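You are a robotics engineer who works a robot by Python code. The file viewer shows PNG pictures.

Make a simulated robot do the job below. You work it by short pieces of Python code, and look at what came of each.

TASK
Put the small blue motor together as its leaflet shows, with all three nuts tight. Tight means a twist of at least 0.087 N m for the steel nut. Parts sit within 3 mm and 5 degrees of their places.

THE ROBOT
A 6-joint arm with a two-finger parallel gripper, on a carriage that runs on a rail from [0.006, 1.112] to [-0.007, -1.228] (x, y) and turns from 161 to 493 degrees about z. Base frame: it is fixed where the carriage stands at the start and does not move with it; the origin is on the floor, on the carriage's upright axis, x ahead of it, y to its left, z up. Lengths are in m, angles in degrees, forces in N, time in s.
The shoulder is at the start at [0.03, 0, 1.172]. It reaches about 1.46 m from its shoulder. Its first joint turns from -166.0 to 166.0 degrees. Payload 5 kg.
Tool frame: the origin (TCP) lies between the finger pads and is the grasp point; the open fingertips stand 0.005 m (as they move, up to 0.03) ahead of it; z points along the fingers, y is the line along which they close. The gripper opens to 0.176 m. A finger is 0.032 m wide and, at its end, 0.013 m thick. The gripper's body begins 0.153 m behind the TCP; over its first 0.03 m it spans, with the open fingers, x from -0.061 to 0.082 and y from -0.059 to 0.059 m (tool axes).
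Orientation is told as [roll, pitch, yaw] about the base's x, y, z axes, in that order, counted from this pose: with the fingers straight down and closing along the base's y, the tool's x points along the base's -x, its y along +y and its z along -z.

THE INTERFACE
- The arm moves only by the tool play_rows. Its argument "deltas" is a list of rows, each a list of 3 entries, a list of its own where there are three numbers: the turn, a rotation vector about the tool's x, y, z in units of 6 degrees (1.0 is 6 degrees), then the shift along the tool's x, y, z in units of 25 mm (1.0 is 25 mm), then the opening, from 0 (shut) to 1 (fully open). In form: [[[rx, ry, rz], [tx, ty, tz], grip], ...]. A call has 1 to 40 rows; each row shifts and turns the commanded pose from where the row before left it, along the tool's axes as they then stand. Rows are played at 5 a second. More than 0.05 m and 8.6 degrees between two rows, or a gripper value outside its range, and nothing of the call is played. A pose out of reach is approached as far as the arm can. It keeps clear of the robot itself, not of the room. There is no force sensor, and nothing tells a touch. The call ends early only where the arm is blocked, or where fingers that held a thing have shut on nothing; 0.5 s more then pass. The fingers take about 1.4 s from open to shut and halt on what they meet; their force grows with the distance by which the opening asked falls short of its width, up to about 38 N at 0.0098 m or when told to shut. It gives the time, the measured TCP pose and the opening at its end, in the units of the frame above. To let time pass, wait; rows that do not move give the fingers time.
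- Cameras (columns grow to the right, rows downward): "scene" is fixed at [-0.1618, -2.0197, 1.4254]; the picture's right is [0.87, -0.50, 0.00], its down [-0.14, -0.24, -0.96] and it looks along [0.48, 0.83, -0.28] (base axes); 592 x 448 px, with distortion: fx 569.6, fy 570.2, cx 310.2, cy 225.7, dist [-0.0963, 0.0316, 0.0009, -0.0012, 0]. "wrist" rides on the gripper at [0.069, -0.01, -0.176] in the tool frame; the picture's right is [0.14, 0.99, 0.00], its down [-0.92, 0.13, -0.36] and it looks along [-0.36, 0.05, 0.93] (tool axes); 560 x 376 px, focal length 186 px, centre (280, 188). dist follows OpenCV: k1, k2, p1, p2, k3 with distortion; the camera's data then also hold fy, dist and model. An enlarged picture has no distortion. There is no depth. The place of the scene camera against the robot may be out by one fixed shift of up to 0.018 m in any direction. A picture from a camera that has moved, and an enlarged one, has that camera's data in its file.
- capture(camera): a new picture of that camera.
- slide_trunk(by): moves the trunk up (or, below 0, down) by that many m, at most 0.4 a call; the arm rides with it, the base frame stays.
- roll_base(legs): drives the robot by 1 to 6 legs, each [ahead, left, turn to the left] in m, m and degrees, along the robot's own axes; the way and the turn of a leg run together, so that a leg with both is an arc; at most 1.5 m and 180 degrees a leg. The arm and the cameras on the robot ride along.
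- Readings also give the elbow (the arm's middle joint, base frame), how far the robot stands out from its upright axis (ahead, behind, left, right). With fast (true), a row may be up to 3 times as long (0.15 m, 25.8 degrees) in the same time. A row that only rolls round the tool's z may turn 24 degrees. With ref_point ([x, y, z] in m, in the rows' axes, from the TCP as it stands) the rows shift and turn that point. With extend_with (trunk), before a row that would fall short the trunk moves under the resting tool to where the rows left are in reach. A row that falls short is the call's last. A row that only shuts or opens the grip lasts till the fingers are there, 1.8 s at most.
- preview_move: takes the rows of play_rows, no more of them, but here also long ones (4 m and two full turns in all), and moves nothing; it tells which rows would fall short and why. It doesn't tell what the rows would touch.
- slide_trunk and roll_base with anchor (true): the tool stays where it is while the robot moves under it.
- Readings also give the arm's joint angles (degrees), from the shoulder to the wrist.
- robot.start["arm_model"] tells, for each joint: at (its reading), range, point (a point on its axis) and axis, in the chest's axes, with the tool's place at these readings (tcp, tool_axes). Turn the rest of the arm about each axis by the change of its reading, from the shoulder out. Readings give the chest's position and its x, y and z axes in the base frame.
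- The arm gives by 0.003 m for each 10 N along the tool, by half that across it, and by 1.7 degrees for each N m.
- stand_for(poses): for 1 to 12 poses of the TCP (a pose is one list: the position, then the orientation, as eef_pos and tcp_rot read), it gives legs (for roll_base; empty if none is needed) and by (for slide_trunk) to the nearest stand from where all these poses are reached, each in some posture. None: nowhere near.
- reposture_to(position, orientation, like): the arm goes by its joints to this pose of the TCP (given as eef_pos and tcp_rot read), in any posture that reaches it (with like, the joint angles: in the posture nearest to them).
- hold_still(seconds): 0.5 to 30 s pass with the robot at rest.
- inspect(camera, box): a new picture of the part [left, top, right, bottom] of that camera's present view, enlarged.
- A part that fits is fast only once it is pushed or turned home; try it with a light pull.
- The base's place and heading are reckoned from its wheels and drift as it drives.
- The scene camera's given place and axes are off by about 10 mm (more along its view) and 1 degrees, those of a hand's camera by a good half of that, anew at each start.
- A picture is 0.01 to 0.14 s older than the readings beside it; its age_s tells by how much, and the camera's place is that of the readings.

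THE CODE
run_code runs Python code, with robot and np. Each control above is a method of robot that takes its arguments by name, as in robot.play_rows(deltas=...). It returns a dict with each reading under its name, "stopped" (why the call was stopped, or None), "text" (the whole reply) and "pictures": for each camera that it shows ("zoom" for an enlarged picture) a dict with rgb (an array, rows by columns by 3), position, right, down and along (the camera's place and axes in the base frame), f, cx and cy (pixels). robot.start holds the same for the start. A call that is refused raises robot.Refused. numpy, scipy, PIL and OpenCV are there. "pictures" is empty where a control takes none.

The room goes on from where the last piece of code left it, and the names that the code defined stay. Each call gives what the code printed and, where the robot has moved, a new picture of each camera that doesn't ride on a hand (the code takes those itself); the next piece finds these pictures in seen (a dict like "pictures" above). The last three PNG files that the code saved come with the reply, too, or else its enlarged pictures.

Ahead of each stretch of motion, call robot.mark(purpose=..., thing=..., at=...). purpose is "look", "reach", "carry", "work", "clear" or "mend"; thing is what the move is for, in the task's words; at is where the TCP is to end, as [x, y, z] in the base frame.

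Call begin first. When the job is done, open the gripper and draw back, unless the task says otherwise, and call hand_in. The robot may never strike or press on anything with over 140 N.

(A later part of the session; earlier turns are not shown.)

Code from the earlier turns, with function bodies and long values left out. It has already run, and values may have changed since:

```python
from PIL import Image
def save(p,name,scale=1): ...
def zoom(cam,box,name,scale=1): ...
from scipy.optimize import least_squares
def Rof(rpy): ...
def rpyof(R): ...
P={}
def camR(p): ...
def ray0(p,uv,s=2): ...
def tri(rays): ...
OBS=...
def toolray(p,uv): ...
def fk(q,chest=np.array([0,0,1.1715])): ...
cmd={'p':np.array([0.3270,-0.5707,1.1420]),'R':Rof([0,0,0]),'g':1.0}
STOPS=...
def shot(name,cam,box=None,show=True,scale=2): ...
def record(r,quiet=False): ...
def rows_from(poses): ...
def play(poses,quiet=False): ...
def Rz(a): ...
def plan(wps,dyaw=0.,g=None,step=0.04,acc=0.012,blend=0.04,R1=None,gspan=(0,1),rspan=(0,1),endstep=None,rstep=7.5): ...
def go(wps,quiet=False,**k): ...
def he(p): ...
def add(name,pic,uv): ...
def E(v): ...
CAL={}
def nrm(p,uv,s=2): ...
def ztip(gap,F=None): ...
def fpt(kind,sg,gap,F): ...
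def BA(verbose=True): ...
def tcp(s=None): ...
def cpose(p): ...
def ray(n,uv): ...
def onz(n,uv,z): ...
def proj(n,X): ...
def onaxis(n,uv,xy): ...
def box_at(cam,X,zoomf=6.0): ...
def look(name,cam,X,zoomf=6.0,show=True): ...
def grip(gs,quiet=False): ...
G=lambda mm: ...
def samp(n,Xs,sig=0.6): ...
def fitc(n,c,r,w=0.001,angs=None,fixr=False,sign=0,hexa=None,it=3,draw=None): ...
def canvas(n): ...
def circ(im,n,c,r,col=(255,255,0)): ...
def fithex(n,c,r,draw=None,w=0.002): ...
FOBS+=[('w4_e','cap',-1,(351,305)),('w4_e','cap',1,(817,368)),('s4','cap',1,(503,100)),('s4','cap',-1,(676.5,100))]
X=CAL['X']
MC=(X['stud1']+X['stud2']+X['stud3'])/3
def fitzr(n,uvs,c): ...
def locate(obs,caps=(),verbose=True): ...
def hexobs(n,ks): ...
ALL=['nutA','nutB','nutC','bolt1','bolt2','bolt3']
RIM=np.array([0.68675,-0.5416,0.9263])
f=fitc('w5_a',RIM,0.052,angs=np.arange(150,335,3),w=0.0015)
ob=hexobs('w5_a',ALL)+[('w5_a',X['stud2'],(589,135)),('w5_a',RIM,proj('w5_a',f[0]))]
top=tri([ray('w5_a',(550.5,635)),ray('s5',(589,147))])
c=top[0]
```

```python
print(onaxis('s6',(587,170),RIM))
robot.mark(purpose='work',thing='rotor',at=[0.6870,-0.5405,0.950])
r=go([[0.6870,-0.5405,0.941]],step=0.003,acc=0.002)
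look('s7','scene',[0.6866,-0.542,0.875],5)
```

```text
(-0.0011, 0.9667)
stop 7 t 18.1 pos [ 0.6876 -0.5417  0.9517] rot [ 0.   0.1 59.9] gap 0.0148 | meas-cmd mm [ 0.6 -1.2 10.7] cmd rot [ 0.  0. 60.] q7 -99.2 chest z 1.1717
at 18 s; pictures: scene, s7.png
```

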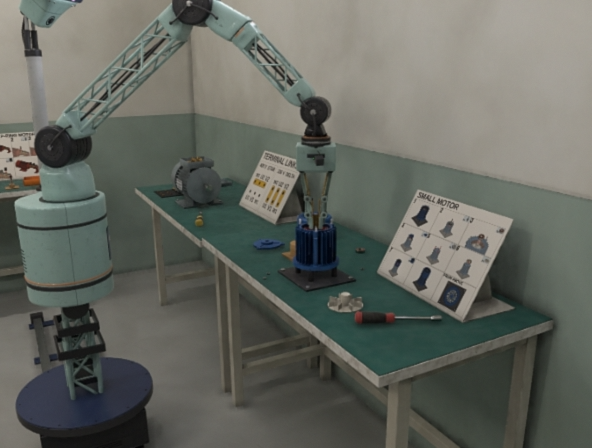

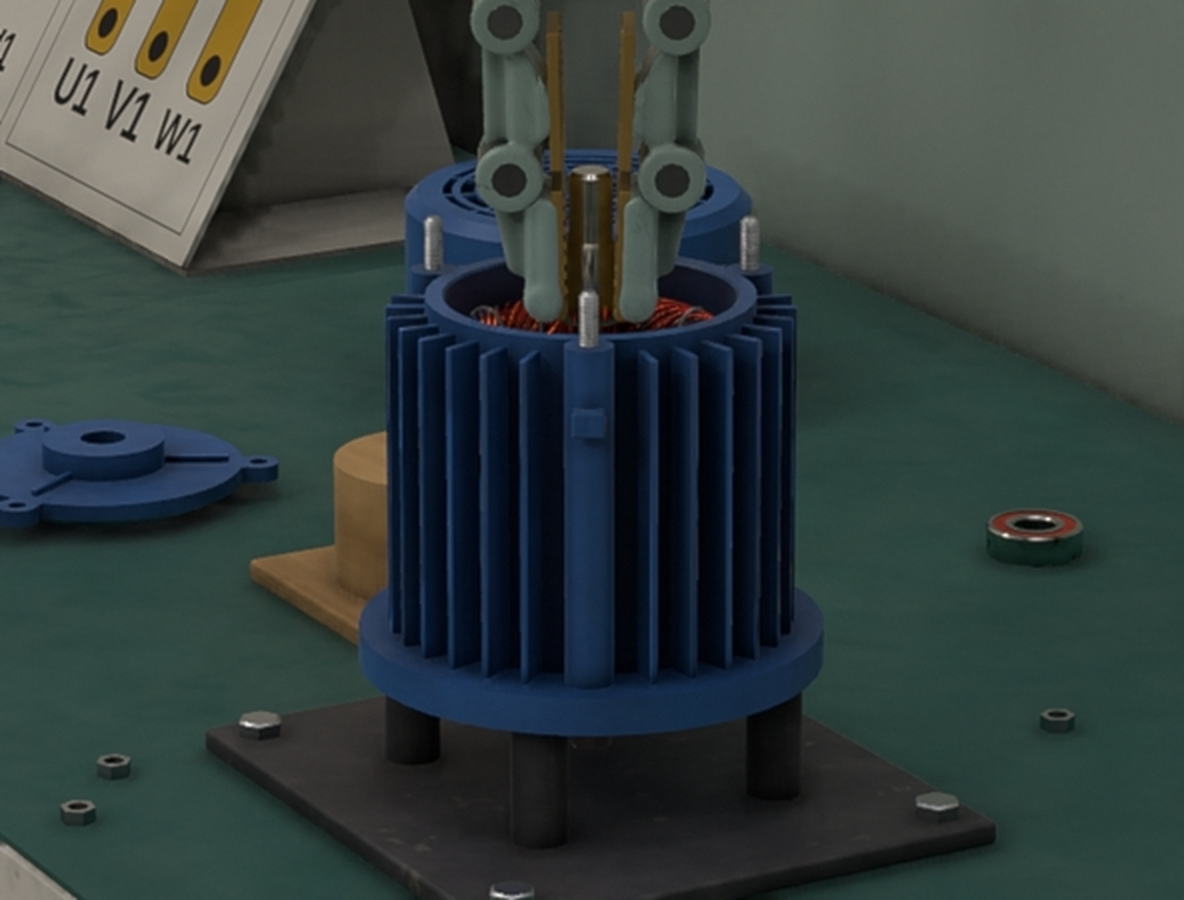

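```python
from scipy.optimize import brentq
for l,uv in [('seat top inner',(704,430)),('seat top inner',(720,385)),('seat floor',(725,440)),('seat floor',(745,395))]:
    zs=np.arange(0.78,0.86,0.0005); rr=np.array([np.linalg.norm(onz('w2_b',uv,z)[:2]-RIM[:2]) for z in zs]); print(l,zs[np.argmin(abs(rr-0.0177))],abs(rr-0.0177).min())
print(onaxis('s7',(590,171),RIM))
robot.mark(purpose='work',thing='rotor',at=[0.6870,-0.5408,0.953])
r=go([[0.6870,-0.5408,0.9545]],step=0.005,acc=0.003)
look('s8','scene',[0.6866,-0.542,0.875],5)
```

```text
seat top inner 0.8289999999999946 7.003984834958593e-06
seat top inner 0.8294999999999946 1.2510762566895345e-05
seat floor 0.8184999999999958 9.952646057222875e-05
seat floor 0.8189999999999957 7.606844451180442e-05
(-0.0002, 0.9663)
stop 8 t 19.5 pos [ 0.6871 -0.5405  0.9543] rot [ 0.2  0.1 59.9] gap 0.0148 | meas-cmd mm [ 0.1  0.3 -0.2] cmd rot [ 0.  0. 60.] q7 -99.2 chest z 1.1714
at 19 s; pictures: scene, s8.png
```

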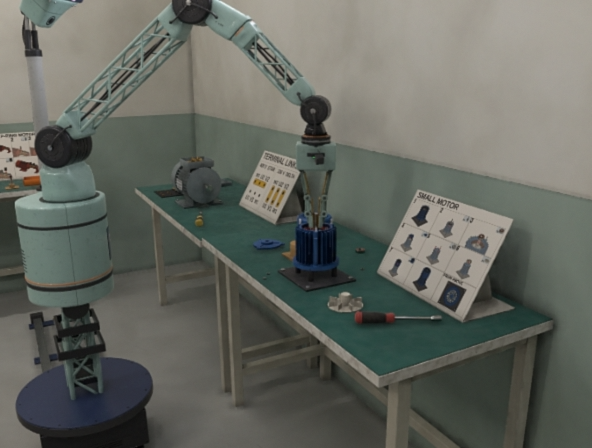

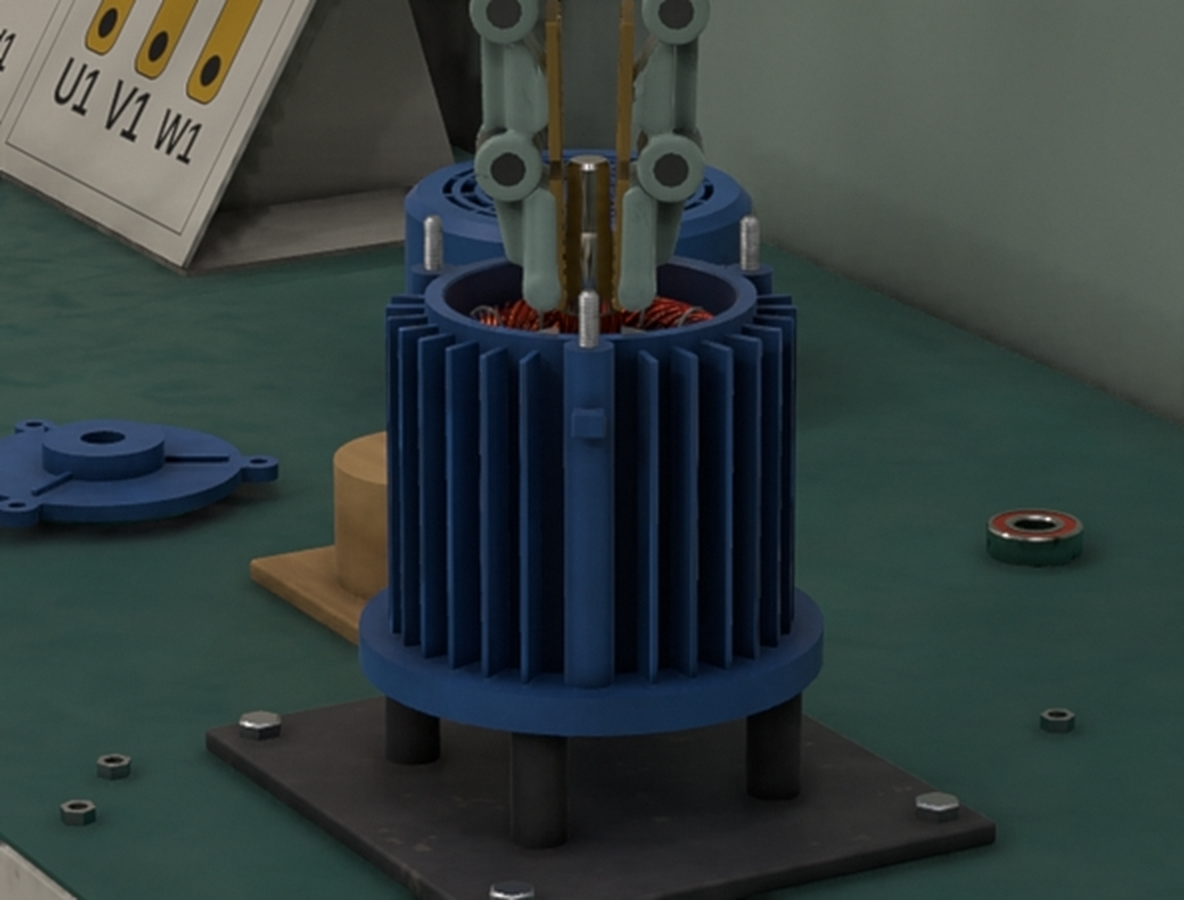

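```python
print('bench back edge',onz('w0_parts',(400,672),0.759))
robot.mark(purpose='work',thing='rotor',at=[0.6872,-0.5411,0.9517])
r=go([[0.6872,-0.5411,0.943]],step=0.004,acc=0.002)
robot.mark(purpose='clear',thing='rotor',at=[0.6872,-0.5411,1.03])
p1=np.array([0.6874,-0.5413,0.9510]);R=cmd['R']
r=play([((cmd['p']+p1)/2,R,0),(p1,R,G(12)),(p1,R,G(30))])
robot.mark(purpose='reach',thing='bearing',at=[0.9493,-0.4056,0.791])
ps=plan([[0.6874,-0.5413,1.03],[0.86,-0.445,1.01],[0.9495,-0.4052,0.92],[0.9495,-0.4052,0.825]],g=G(55),gspan=(0.15,0.7),blend=[0.025,0.06,0.05],step=0.035,acc=0.009)
print(len(ps),robot.preview_move(deltas=rows_from(ps))['text'])
r=play(ps)
look('w9_a','wrist',[0.9493,-0.4056,0.785],4)
look('s9_a','scene',[0.9493,-0.4056,0.81],6)
look('s9_b','scene',[0.6866,-0.542,0.93],6)
```

```text
bench back edge [ 1.0864 -0.2645  0.759 ]
stop 9 t 20.6 pos [ 0.6872 -0.5421  0.9509] rot [ 0.1  0.1 59.9] gap 0.0148 | meas-cmd mm [ 0.  -1.   7.9] cmd rot [ 0.  0. 60.] q7 -99.2 chest z 1.1717  
stop 10 t 21.7 pos [ 0.6877 -0.542   0.9512] rot [ 0.1  0.2 59.9] gap 0.03 | meas-cmd mm [ 0.3 -0.7  0.2] cmd rot [ 0.  0. 60.] q7 -99.1 chest z 1.1715  
18 every row is in reach
stop 11 t 25.8 pos [ 0.9493 -0.4051  0.8248] rot [ 0.  -0.2 60.1] gap 0.0534 | meas-cmd mm [-0.2  0.1 -0.2] cmd rot [ 0.  0. 60.] q7 -83.9 chest z 1.1715
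at 26 s; pictures: scene, w9_a.png, s9_a.png, s9_b.png
```

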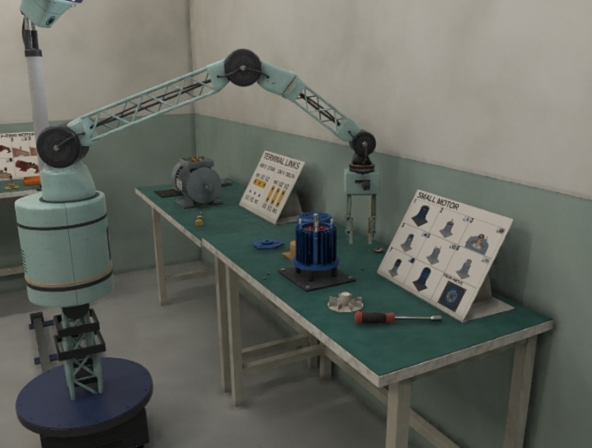

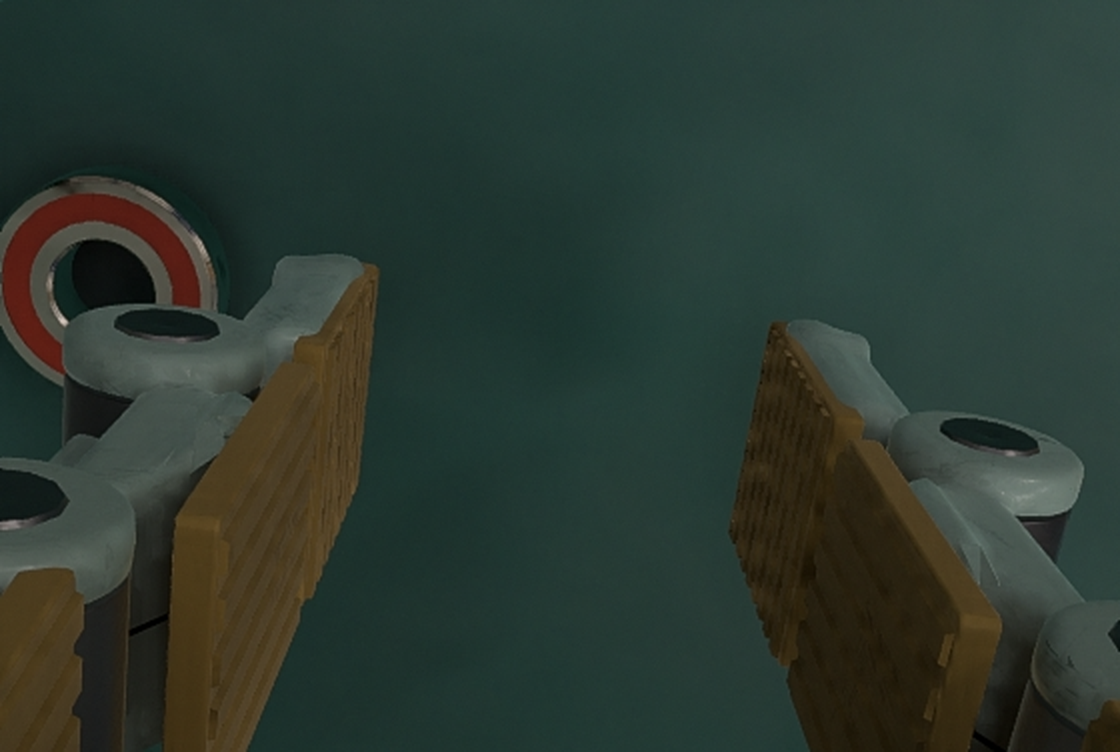

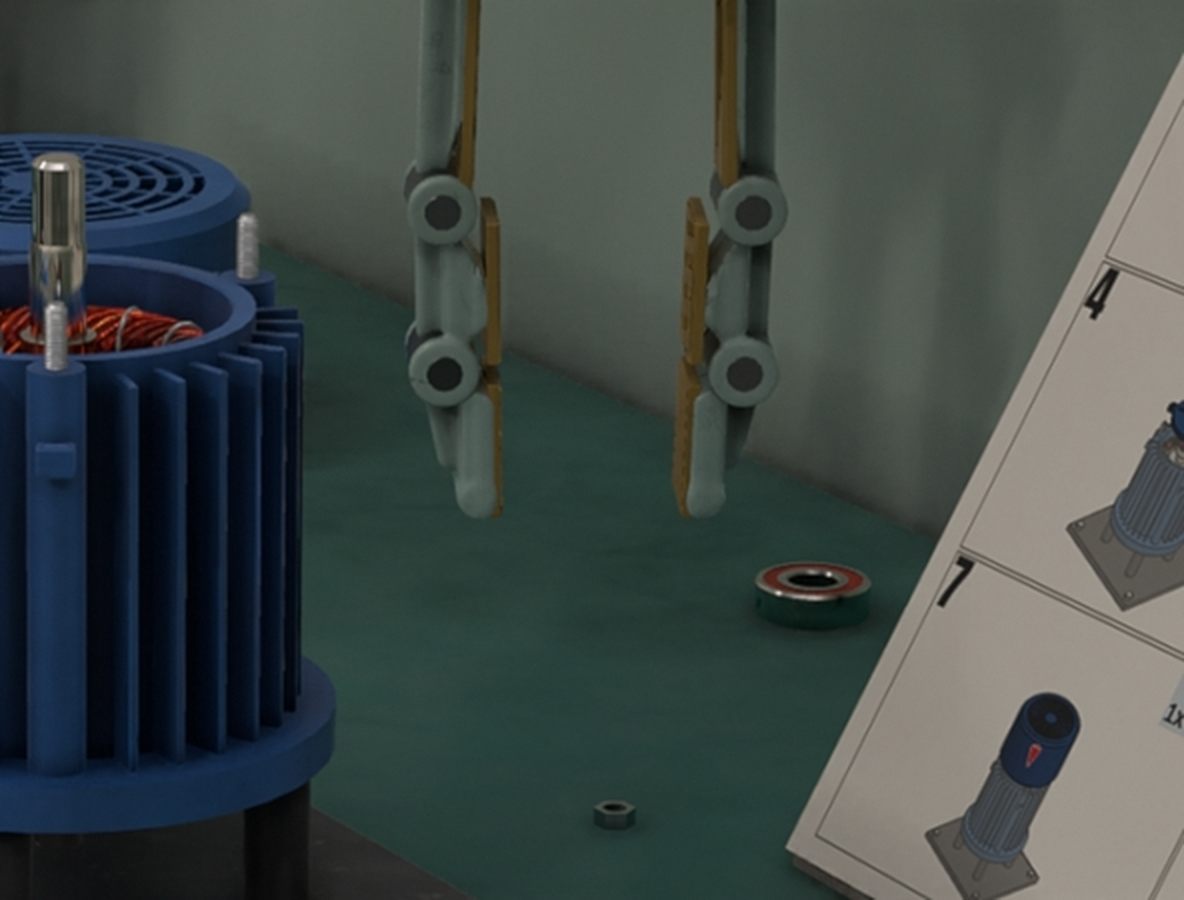

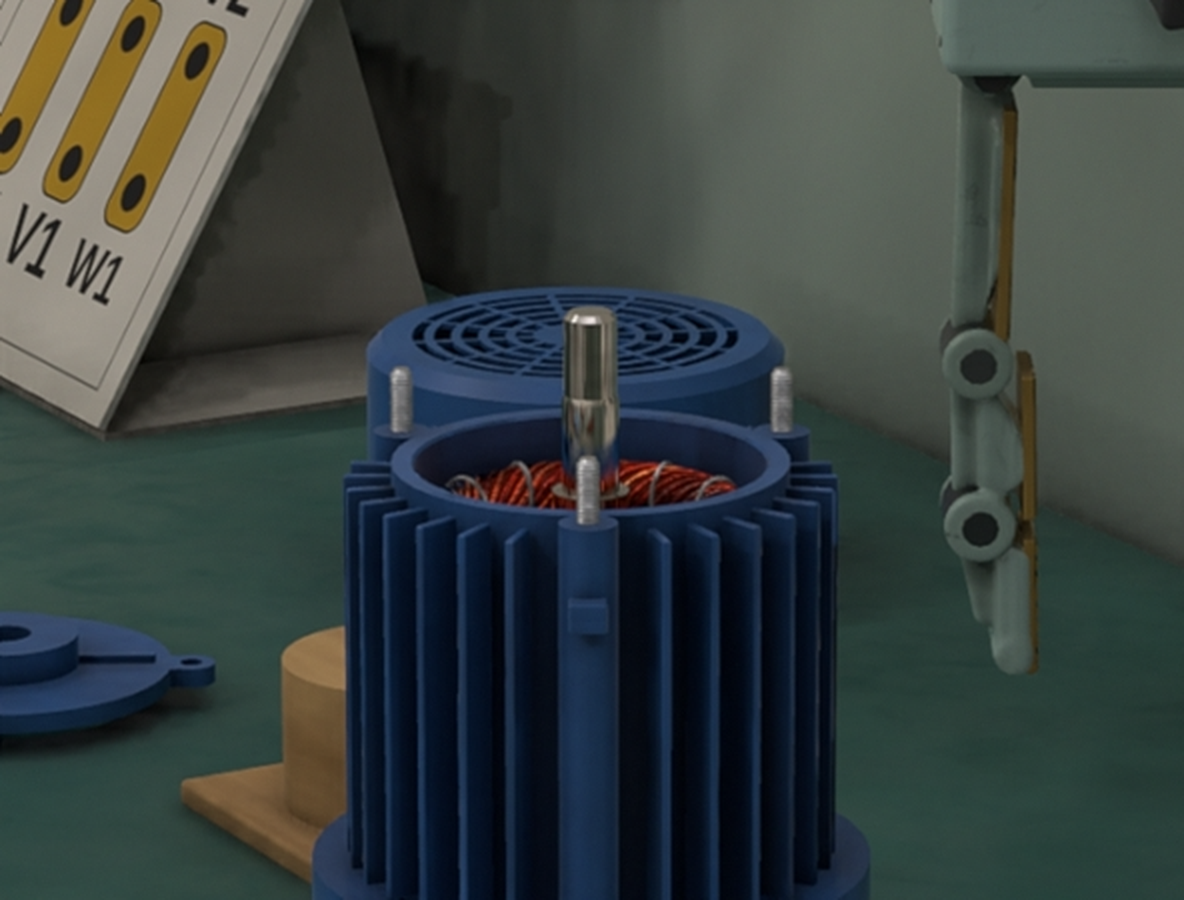

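```python
b=tri([ray('w9_a',(101,290)),ray('s9_a',(813,579))]);print(b)
look('w9_b','wrist',b[0],6,show=False)
im=canvas('w9_b'); f=fitc('w9_b',[b[0][0],b[0][1],0.7696],0.0147,w=0.0012,angs=np.arange(170,380,3),draw=im);print(f); Image.fromarray(im).save('a.png')
shot('w9_full','wrist')
shot('s9_c','scene',[235,190,455,335])
BR=f[0]
print(robot.preview_move(deltas=rows_from([(np.array([BR[0],BR[1],0.79]),cmd['R'],0.3)]))['text'], STOPS[-1]['q'])
print('wall',onz('s9_a',(560,383),0.759),onz('s9_a',(900,523),0.759))
```

```text
(array([ 1.0093, -0.4402,  0.7702]), [1.03, 1.03])
(array([ 1.0106, -0.4402,  0.7696]), 0.01505, 0.022, 0.0)
every row is in reach [23.8, 64.5, 0.0, 63.3, 0.1, 52.2, -83.9]
wall [ 1.0804 -0.195   0.759 ] [ 1.086  -0.3797  0.759 ]
at 26 s; pictures: scene, a.png, w9_full.png, s9_c.png
```

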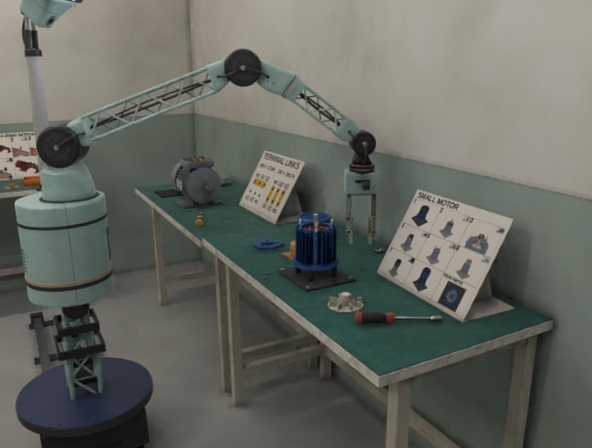

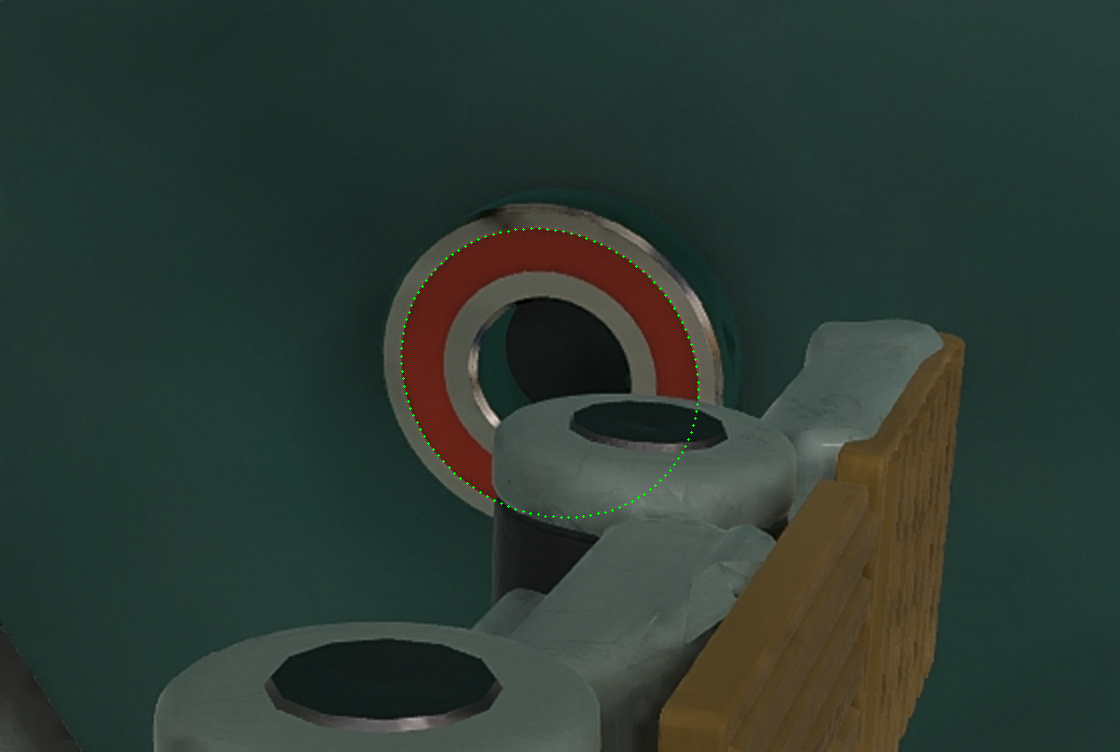

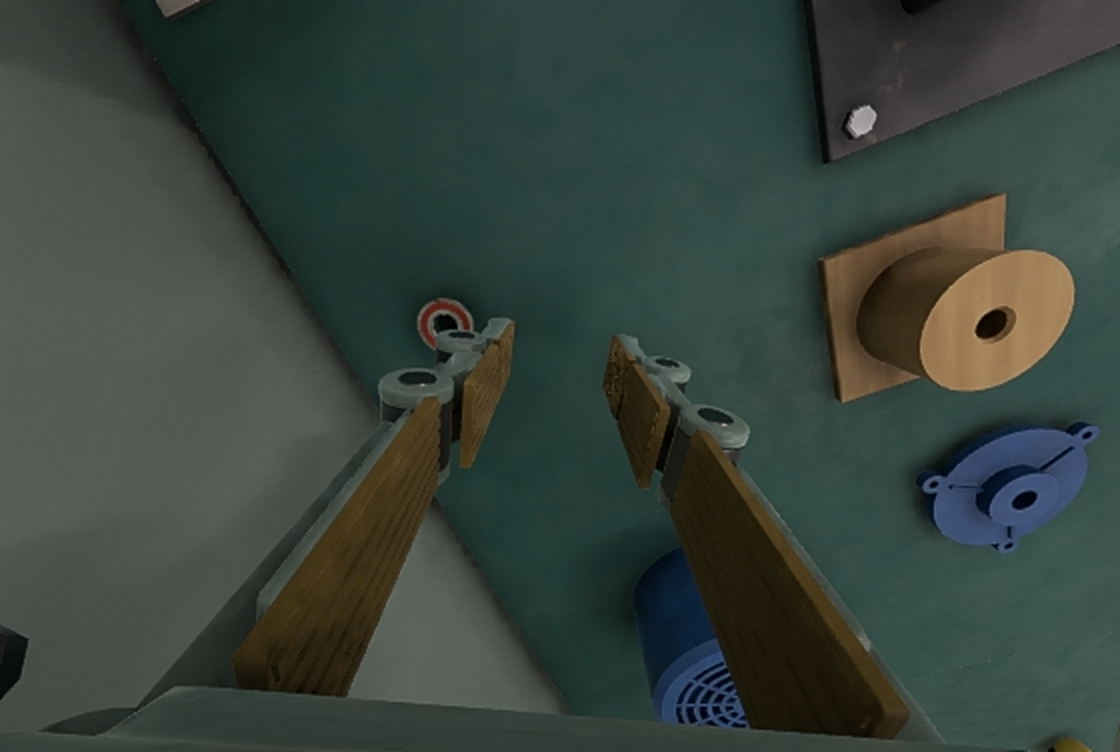

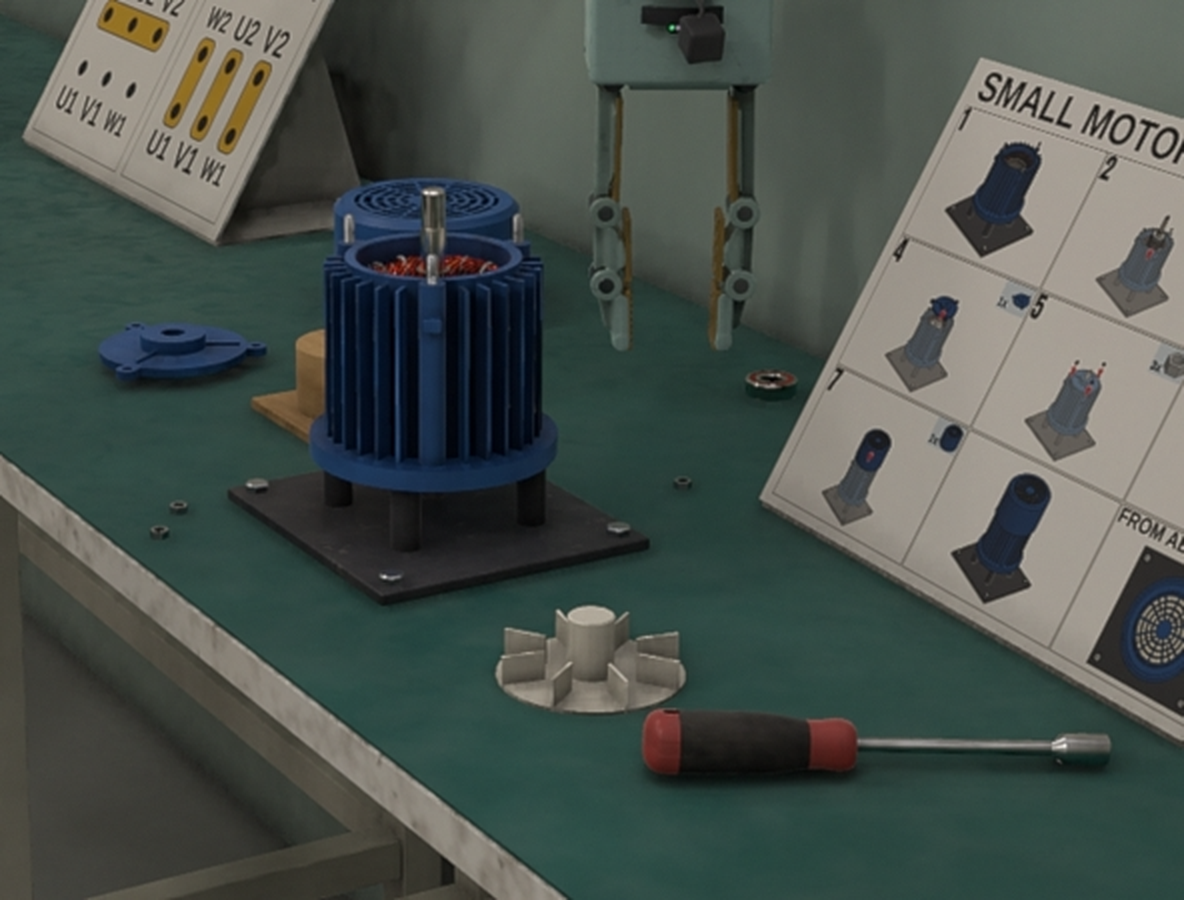

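```python
look('s9_d','scene',[0.9493,-0.4056,1.08],4)
shot('w9_c','wrist',[70,20,220,200])
for uv in [(150,45),(250,210),(340,355),(450,520),(560,700)]: print(onz('w9_full',uv,0.759))
```

```text
[ 1.0823 -0.62    0.759 ]
[ 1.0853 -0.5408  0.759 ]
[ 1.0875 -0.4481  0.759 ]
[ 1.0855 -0.2991  0.759 ]
[ 1.0915 -0.0489  0.759 ]
at 26 s; pictures: s9_d.png, w9_c.png
```

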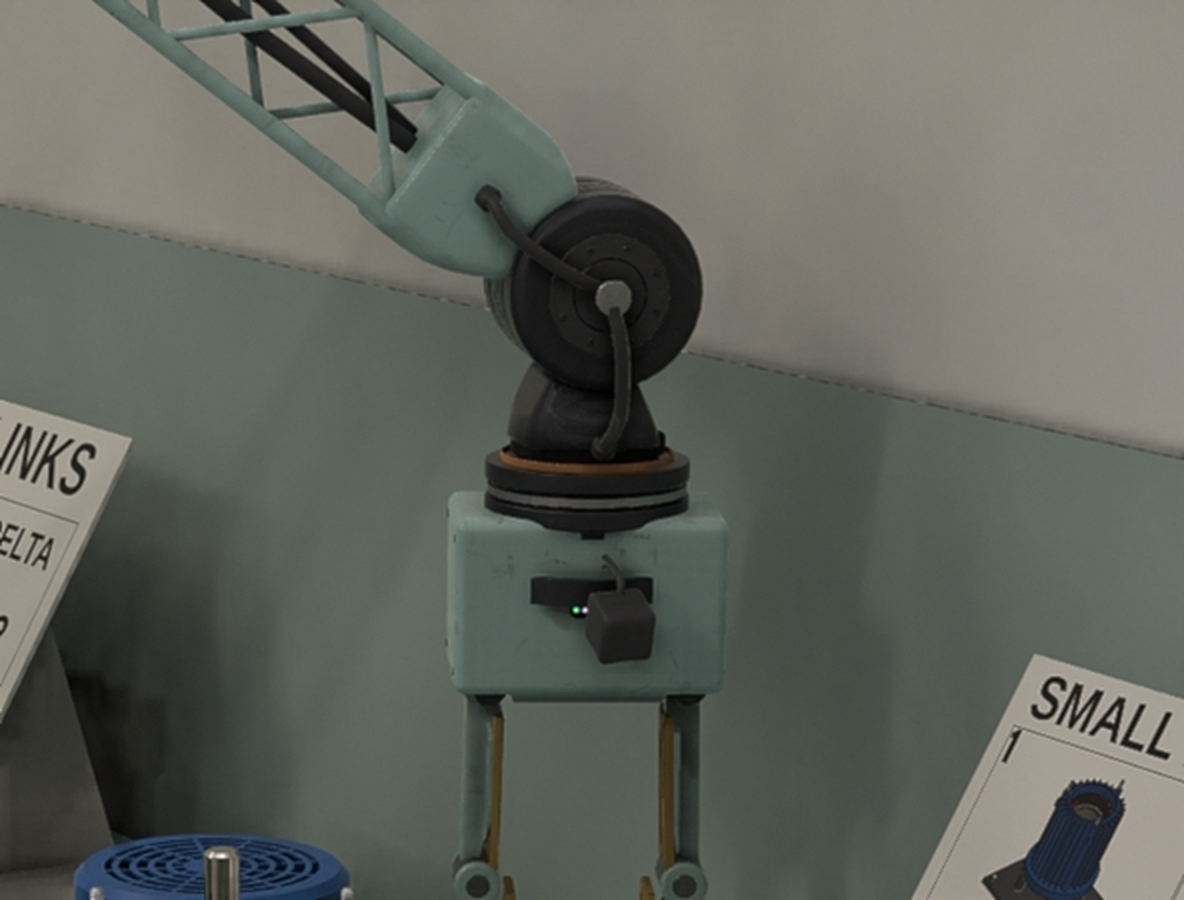

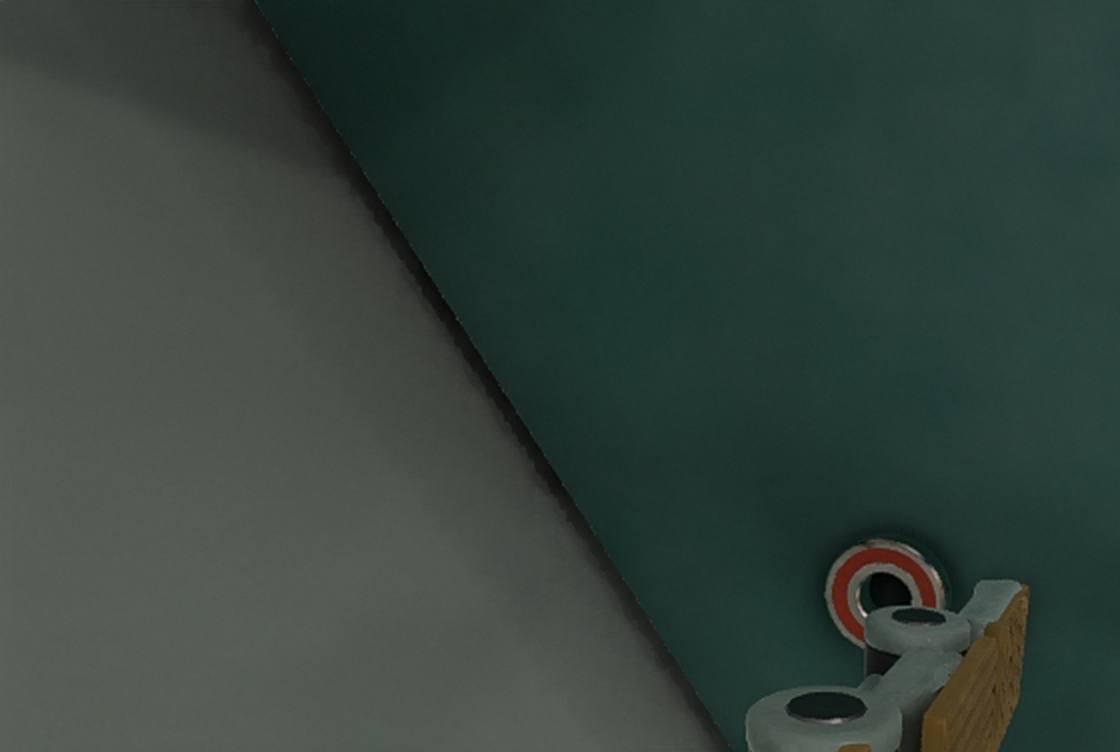

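```python
robot.mark(purpose='reach',thing='bearing',at=[1.0102,-0.4402,0.791])
r=go([[1.0102,-0.4402,0.823],[1.0102,-0.4402,0.806]],dyaw=30,rspan=(0,0.65),blend=0.012,g=G(50),step=0.02,acc=0.006)
look('w12_a','wrist',[1.0102,-0.4402,0.78],4)
look('s12_a','scene',[1.0102,-0.4402,0.81],6)
print(fitc('w12_a',[BR[0],BR[1],0.7696],0.015,w=0.0015))
```

```text
stop 12 t 28.0 pos [ 1.0102 -0.4395  0.8068] rot [ 0.1  0.  90. ] gap 0.0504 | meas-cmd mm [0.  0.7 0.8] cmd rot [ 0.  0. 90.] q7 -114.2 chest z 1.1715  
(array([ 1.0121, -0.4406,  0.7696]), 0.01379, 0.295, 0.0)
at 28 s; pictures: scene, w12_a.png, s12_a.png
```

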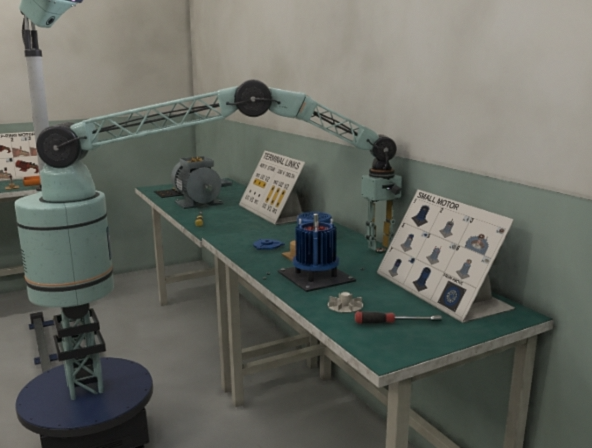

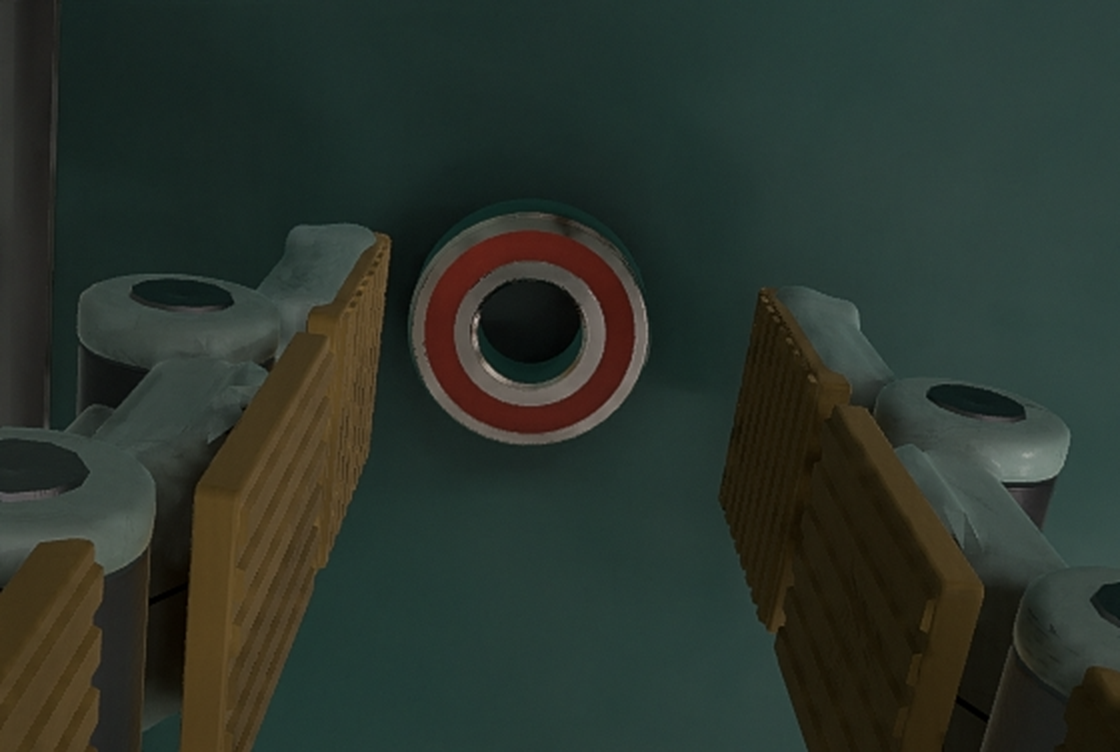

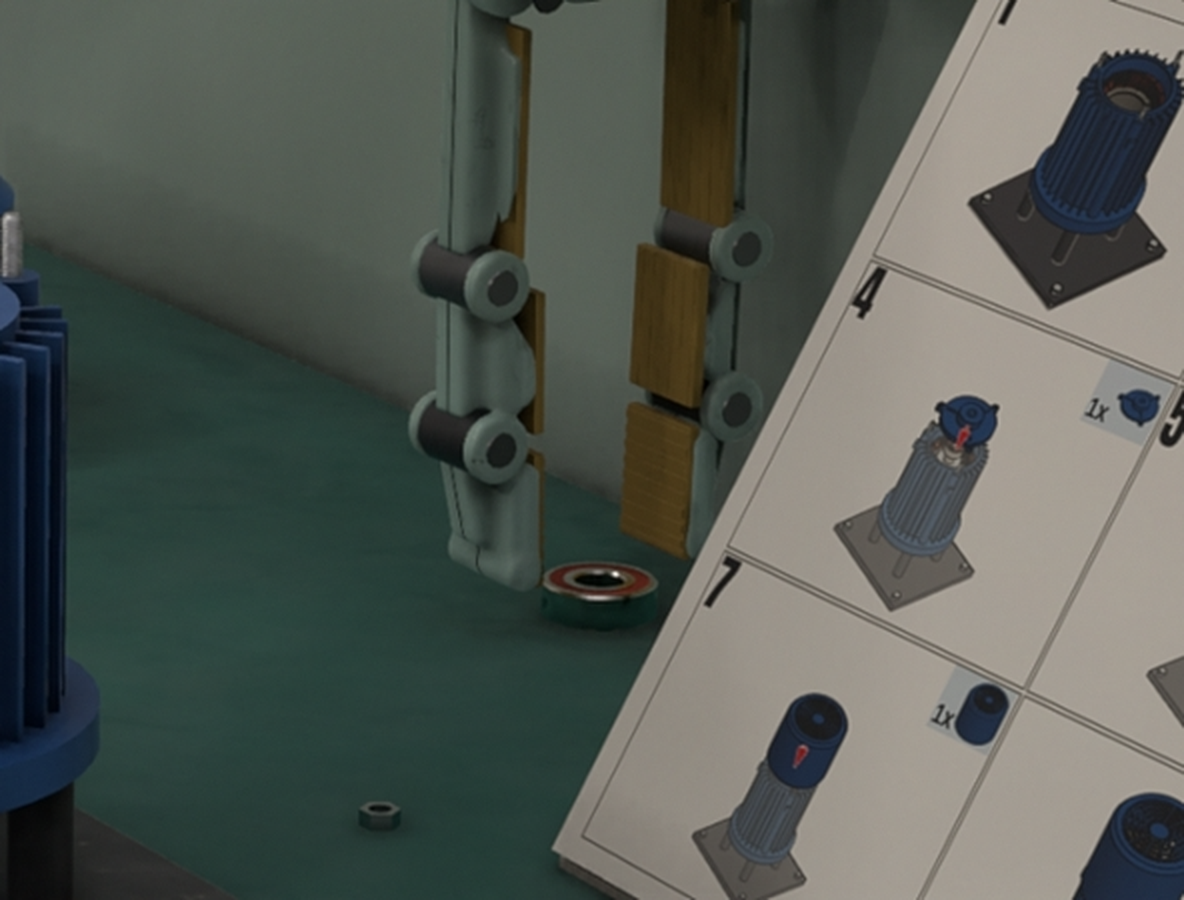

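```python
c=onz('w12_a',(530,335),0.7696); f=fitc('w12_a',c,0.015,w=0.001);print(f,tcp()[0])
t,R=tcp(); print('in tool',R.T@(f[0]-t))
for n,sg,uv in [('s12_a',1,(501,451)),('s12_a',-1,(737,409.5)),('w12_a',-1,(182,293)),('w12_a',1,(976,401)),('s9_a',1,(444.5,373)),('s9_a',-1,(744.5,373)),('w9_a',-1,(167,323)),('w9_a',1,(989,435))]:
    s=P[n]['stop'];t,R=tcp(s);print(n,sg,proj(n,t+R@fpt('cap',sg,STOPS[s]['gap'],CAL['F']))-uv)
    FOBS.append((n,'cap',sg,uv))
add('bearing2','w12_a',proj('w12_a',f[0]));add('bearing2','w9_b',proj('w9_b',BR));add('bearing2','s12_a',(600,579));add('bearing2','s9_a',(813,579))
print(onz('s12_a',(600,579),0.7696),onz('s9_a',(813,579),0.7696))
BA()
```

```text
(array([ 1.0146, -0.4427,  0.7696]), 0.01509, 0.035, 0.0) [ 1.01   -0.4403  0.8069]
in tool [ 0.0024 -0.0046  0.0372]
s12_a 1 [ 5.8475 -0.2345]
s12_a -1 [2.6674 0.2733]
w12_a -1 [3.5352 0.3441]
w12_a 1 [-2.852  -0.5137]
s9_a 1 [4.1778 3.2726]
s9_a -1 [0.6081 3.146 ]
w9_a -1 [4.2359 0.4217]
w9_a 1 [-2.4259 -0.6652]
[ 1.0149 -0.4413  0.7696] [ 1.0092 -0.4388  0.7696]
cost 139.0 scene dt [ -0.9498 -11.2399 -13.6691] dr [0.3259 0.1224 0.7399]
he dt [-3.8827 -0.5508  8.0273] +- [0.2475 0.1616 0.7017] dr [-0.4239 -0.1113 -0.3008] +- [0.044  0.0511 0.0333]
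F [0.0173 0.0177 0.0447 0.0157 0.0409 0.0902 0.0254 0.0301]
stop 0 est-read [0.1 0.8 0. ] est-cmd [-0.   0.4  0.2] est-cam [-1.1 -0.   0.2] [0.03 0.03 0.02] gap 0.1761
stop 1 est-read [ 0.5  0.1 -0.3] est-cmd [-0.6 -1.5 -0.6] est-cam [-0.8 -0.1 -0.6] [-0.1   0.13 35.06] gap 0.1077
stop 2 est-read [ 0.4 -0.3  0.6] est-cmd [-0.5  0.2  0.4] est-cam [-0.   0.6  1.2] [ 0.08  0.18 59.83] gap 0.0406
stop 4 est-read [-0.1 -0.9 -0.4] est-cmd [ 0.1 -0.5 -0.3] est-cam [ 0.9 -0.3 -0.8] [ 0.18  0.06 60.04] gap 0.0148
stop 11 est-read [ 1.3 -0.6  0.2] est-cmd [ 1.1 -0.5  0. ] est-cam [ 0.4 -0.1  0.7] [-0.04 -0.17 60.04] gap 0.0539
stop 12 est-read [-1.1  0.1 -0.1] est-cmd [-1.1  0.8  0.7] est-cam [-0.9  1.2 -0.4] [ 0.16 -0.05 90.06] gap 0.0509
rotor_top [ 0.6229 -0.3719  0.9472] [0.3 0.4 0.8]
nutA [ 0.5628 -0.4467  0.7632] [0.4 0.4 0.8]
nutB [ 0.5352 -0.4789  0.7631] [0.4 0.4 0.8]
bearing [ 0.9503 -0.4054  0.7688] [0.7 0.5 0.8]
bolt1 [ 0.6112 -0.4552  0.7713] [0.4 0.4 0.8]
bolt2 [ 0.6105 -0.627   0.7713] [0.4 0.4 0.8]
bolt3 [ 0.7627 -0.6282  0.7714] [0.5 0.5 0.8]
stud1 [ 0.6583 -0.4914  0.9433] [0.3 0.3 0.7]
stud2 [ 0.6579 -0.5919  0.9431] [0.3 0.4 0.7]
stud3 [ 0.7451 -0.5419  0.9432] [0.4 0.4 0.7]
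fan [ 0.6472 -0.7789  0.7931] [0.5 0.5 0.8]
cowl [ 0.9155 -0.1318  0.8369] [1.  1.1 1. ]
sh_c [ 0.6851 -0.1766  0.782 ] [0.5 0.8 1.2]
sh_1 [ 0.636  -0.2075  0.7721] [0.4 0.7 1. ]
sh_2 [ 0.6829 -0.1186  0.772 ] [0.5 0.8 1. ]
sh_3 [ 0.7364 -0.2037  0.772 ] [0.6 0.7 1. ]
wood [ 0.7379 -0.3417  0.8109] [1.1 0.8 1.8]
nutC [ 0.8527 -0.5629  0.7632] [0.5 0.5 0.8]
bearing2 [ 1.013  -0.4403  0.7682] [0.5 0.5 0.8]
[(('bearing2', 'w12_a'), array([3.1, 7.6])), (('bearing2', 'w9_b'), array([-3.5, -0.1])), (('bearing2', 's12_a'), array([-9.5,  2.2])), (('bearing2', 's9_a'), array([10.9,  1.5])), (('tm', -1, 'w0_fl'), array([ 1.5, -4.1])), (('tm', 1, 'w0_fr'), array([-4.1, -1.5])), (('tm', 1, 'w1_b'), array([-1.9, -3.4])), (('cap', -1, 's12_a'), array([-3.1, -1. ])), (('cap', 1, 's9_a'), array([ 4.1, -0. ])), (('cap', -1, 's9_a'), array([ 3.3, -0.4]))]
at 28 s; pictures: none, as the robot has not moved
```

```python
OBS['bearing2']=[o for o in OBS['bearing2'] if '12' in o[0]]
BA()
X=CAL['X'];t,R=tcp();d=X['bearing2']-t;print('to go',d, 'ztip',ztip(0.035),ztip(0.05))
```

```text
cost 60.0 scene dt [ -1.0799 -10.849  -14.2301] dr [0.3402 0.1059 0.7327]
he dt [-3.8955 -0.5293  8.1248] +- [0.2408 0.158  0.6923] dr [-0.4219 -0.1105 -0.2962] +- [0.0431 0.0495 0.0326]
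F [0.0173 0.0176 0.0448 0.0157 0.0409 0.0908 0.0254 0.03  ]
stop 0 est-read [0.2 0.8 0.1] est-cmd [0.1 0.4 0.3] est-cam [-1.  -0.1  0.2] [0.03 0.01 0.02] gap 0.1761
stop 1 est-read [ 0.5  0.1 -0.2] est-cmd [-0.6 -1.5 -0.5] est-cam [-0.7 -0.2 -0.6] [-0.1   0.12 35.06] gap 0.1076
stop 2 est-read [ 0.4 -0.4  0.7] est-cmd [-0.5  0.1  0.5] est-cam [0.1 0.6 1.2] [ 0.07  0.18 59.83] gap 0.0406
stop 4 est-read [-0.1 -0.9 -0.4] est-cmd [ 0.1 -0.5 -0.3] est-cam [ 1.  -0.3 -0.8] [ 0.17  0.06 60.04] gap 0.0148
stop 11 est-read [ 0.3 -0.1  0.2] est-cmd [ 0.1  0.  -0. ] est-cam [-0.3  0.3  0.6] [ 0.02 -0.16 60.05] gap 0.054
stop 12 est-read [-0.4 -0.5 -0.2] est-cmd [-0.4  0.2  0.6] est-cam [-0.1  0.7 -0.4] [ 0.12 -0.02 90.04] gap 0.0509
rotor_top [ 0.6229 -0.3721  0.9474] [0.3 0.4 0.7]
nutA [ 0.5628 -0.4467  0.7634] [0.3 0.4 0.7]
nutB [ 0.5353 -0.4789  0.7634] [0.3 0.4 0.7]
bearing [ 0.9501 -0.4055  0.7691] [0.6 0.5 0.8]
bolt1 [ 0.6112 -0.4553  0.7715] [0.3 0.4 0.7]
bolt2 [ 0.6105 -0.627   0.7715] [0.4 0.4 0.8]
bolt3 [ 0.7626 -0.6282  0.7716] [0.4 0.5 0.8]
stud1 [ 0.6582 -0.4914  0.9434] [0.3 0.3 0.7]
stud2 [ 0.6579 -0.5919  0.9432] [0.3 0.3 0.7]
stud3 [ 0.745  -0.542   0.9434] [0.3 0.4 0.7]
fan [ 0.6472 -0.7788  0.7933] [0.4 0.5 0.8]
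cowl [ 0.9152 -0.1322  0.8373] [0.9 1.1 1. ]
sh_c [ 0.6851 -0.1768  0.7822] [0.5 0.8 1.2]
sh_1 [ 0.636  -0.2077  0.7723] [0.4 0.7 1. ]
sh_2 [ 0.6829 -0.1189  0.7722] [0.5 0.8 1. ]
sh_3 [ 0.7363 -0.2039  0.7723] [0.5 0.7 1. ]
wood [ 0.7378 -0.3418  0.8111] [1.1 0.8 1.8]
nutC [ 0.8525 -0.5629  0.7634] [0.5 0.5 0.8]
bearing2 [ 1.0145 -0.4426  0.7697] [0.4 0.5 0.8]
[(('tm', -1, 'w0_fl'), array([ 1.4, -3.9])), (('tm', 1, 'w0_fr'), array([-4.1, -1.5]))]
to go [ 0.0046 -0.0025 -0.0369] ztip 0.02967148307063657 0.0300112227602665
at 28 s; pictures: none, as the robot has not moved
```

```python
MC=(X['stud1']+X['stud2']+X['stud3'])/3; RIM=np.array([MC[0],MC[1],0.9262]); print(MC)
robot.mark(purpose='reach',thing='bearing',at=[1.0145,-0.4426,0.790])
ps=plan([[1.0146,-0.4427,0.798],[1.0146,-0.4427,0.790]],acc=0.004,blend=0.004)
ps+=[(ps[-1][0],ps[-1][1],G(x)) for x in (38,28,0)]
r=play(ps)
look('w13_a','wrist',[1.0146,-0.4427,0.77],4)
print(fitc('w13_a',X['bearing2'],0.015,w=0.0015))
```

```text
[ 0.687  -0.5418  0.9433]
stop 13 t 30.3 pos [ 1.0135 -0.4428  0.7896] rot [ 0.2  0.  90. ] gap 0.0346 | meas-cmd mm [-1.1 -0.1 -0.4] cmd rot [ 0.  0. 90.] q7 -114.2 chest z 1.1715  
(array([ 1.0138, -0.4424,  0.7697]), 0.01508, 0.031, 0.0)
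at 30 s; pictures: scene, w13_a.png
```

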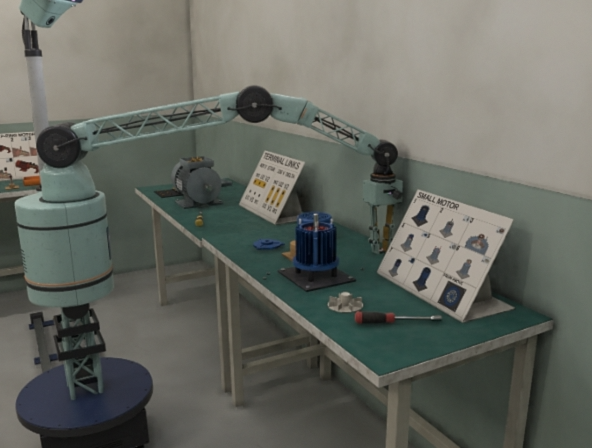

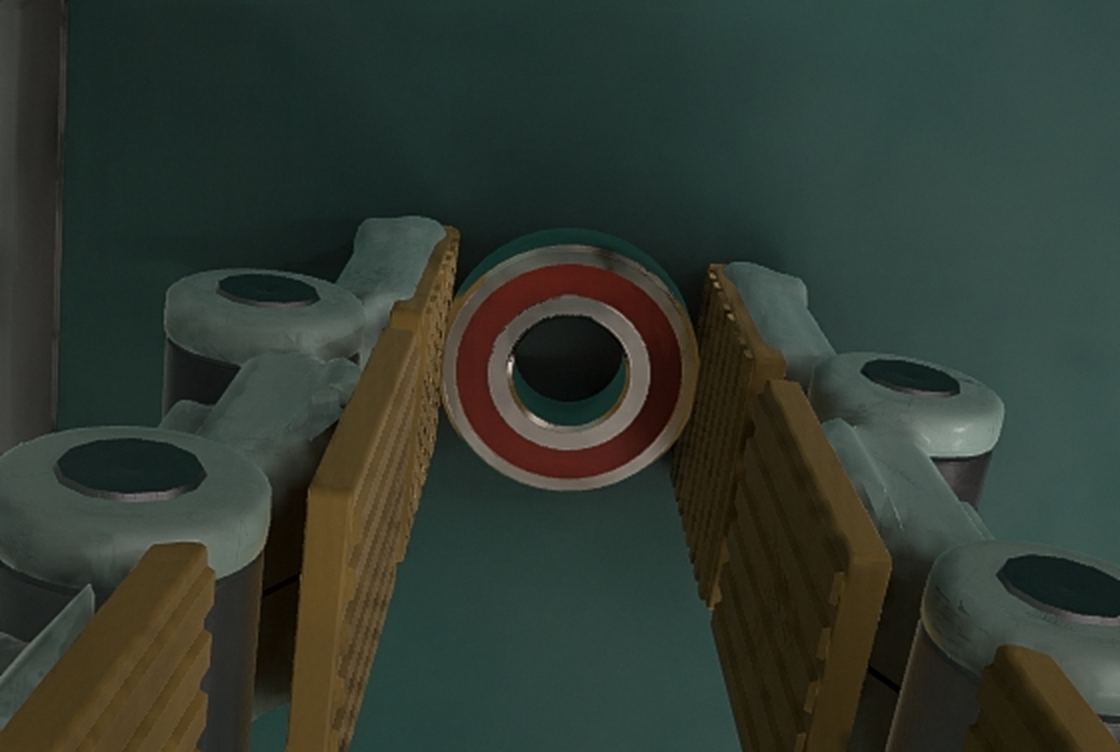

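```python
robot.mark(purpose='carry',thing='bearing',at=[0.687,-0.5418,0.951])
r=go([[1.005,-0.4427,0.84],[0.84,-0.49,1.025],[0.6872,-0.5414,1.025],[0.6872,-0.5414,1.003]],dyaw=-30,rspan=(0.25,0.9),blend=[0.03,0.06,0.012],step=0.035,acc=0.009,endstep=0.004)
look('w14_a','wrist',[0.685,-0.545,0.965],3.3)
look('s14_a','scene',[0.687,-0.5418,0.98],6)
```

```text
stop 14 t 34.8 pos [ 0.6871 -0.5404  1.0037] rot [ 0.2  0.2 60.3] gap 0.0346 | meas-cmd mm [-0.1  1.   0.7] cmd rot [ 0.  0. 60.] q7 -99.5 chest z 1.1715
at 35 s; pictures: scene, w14_a.png, s14_a.png
```

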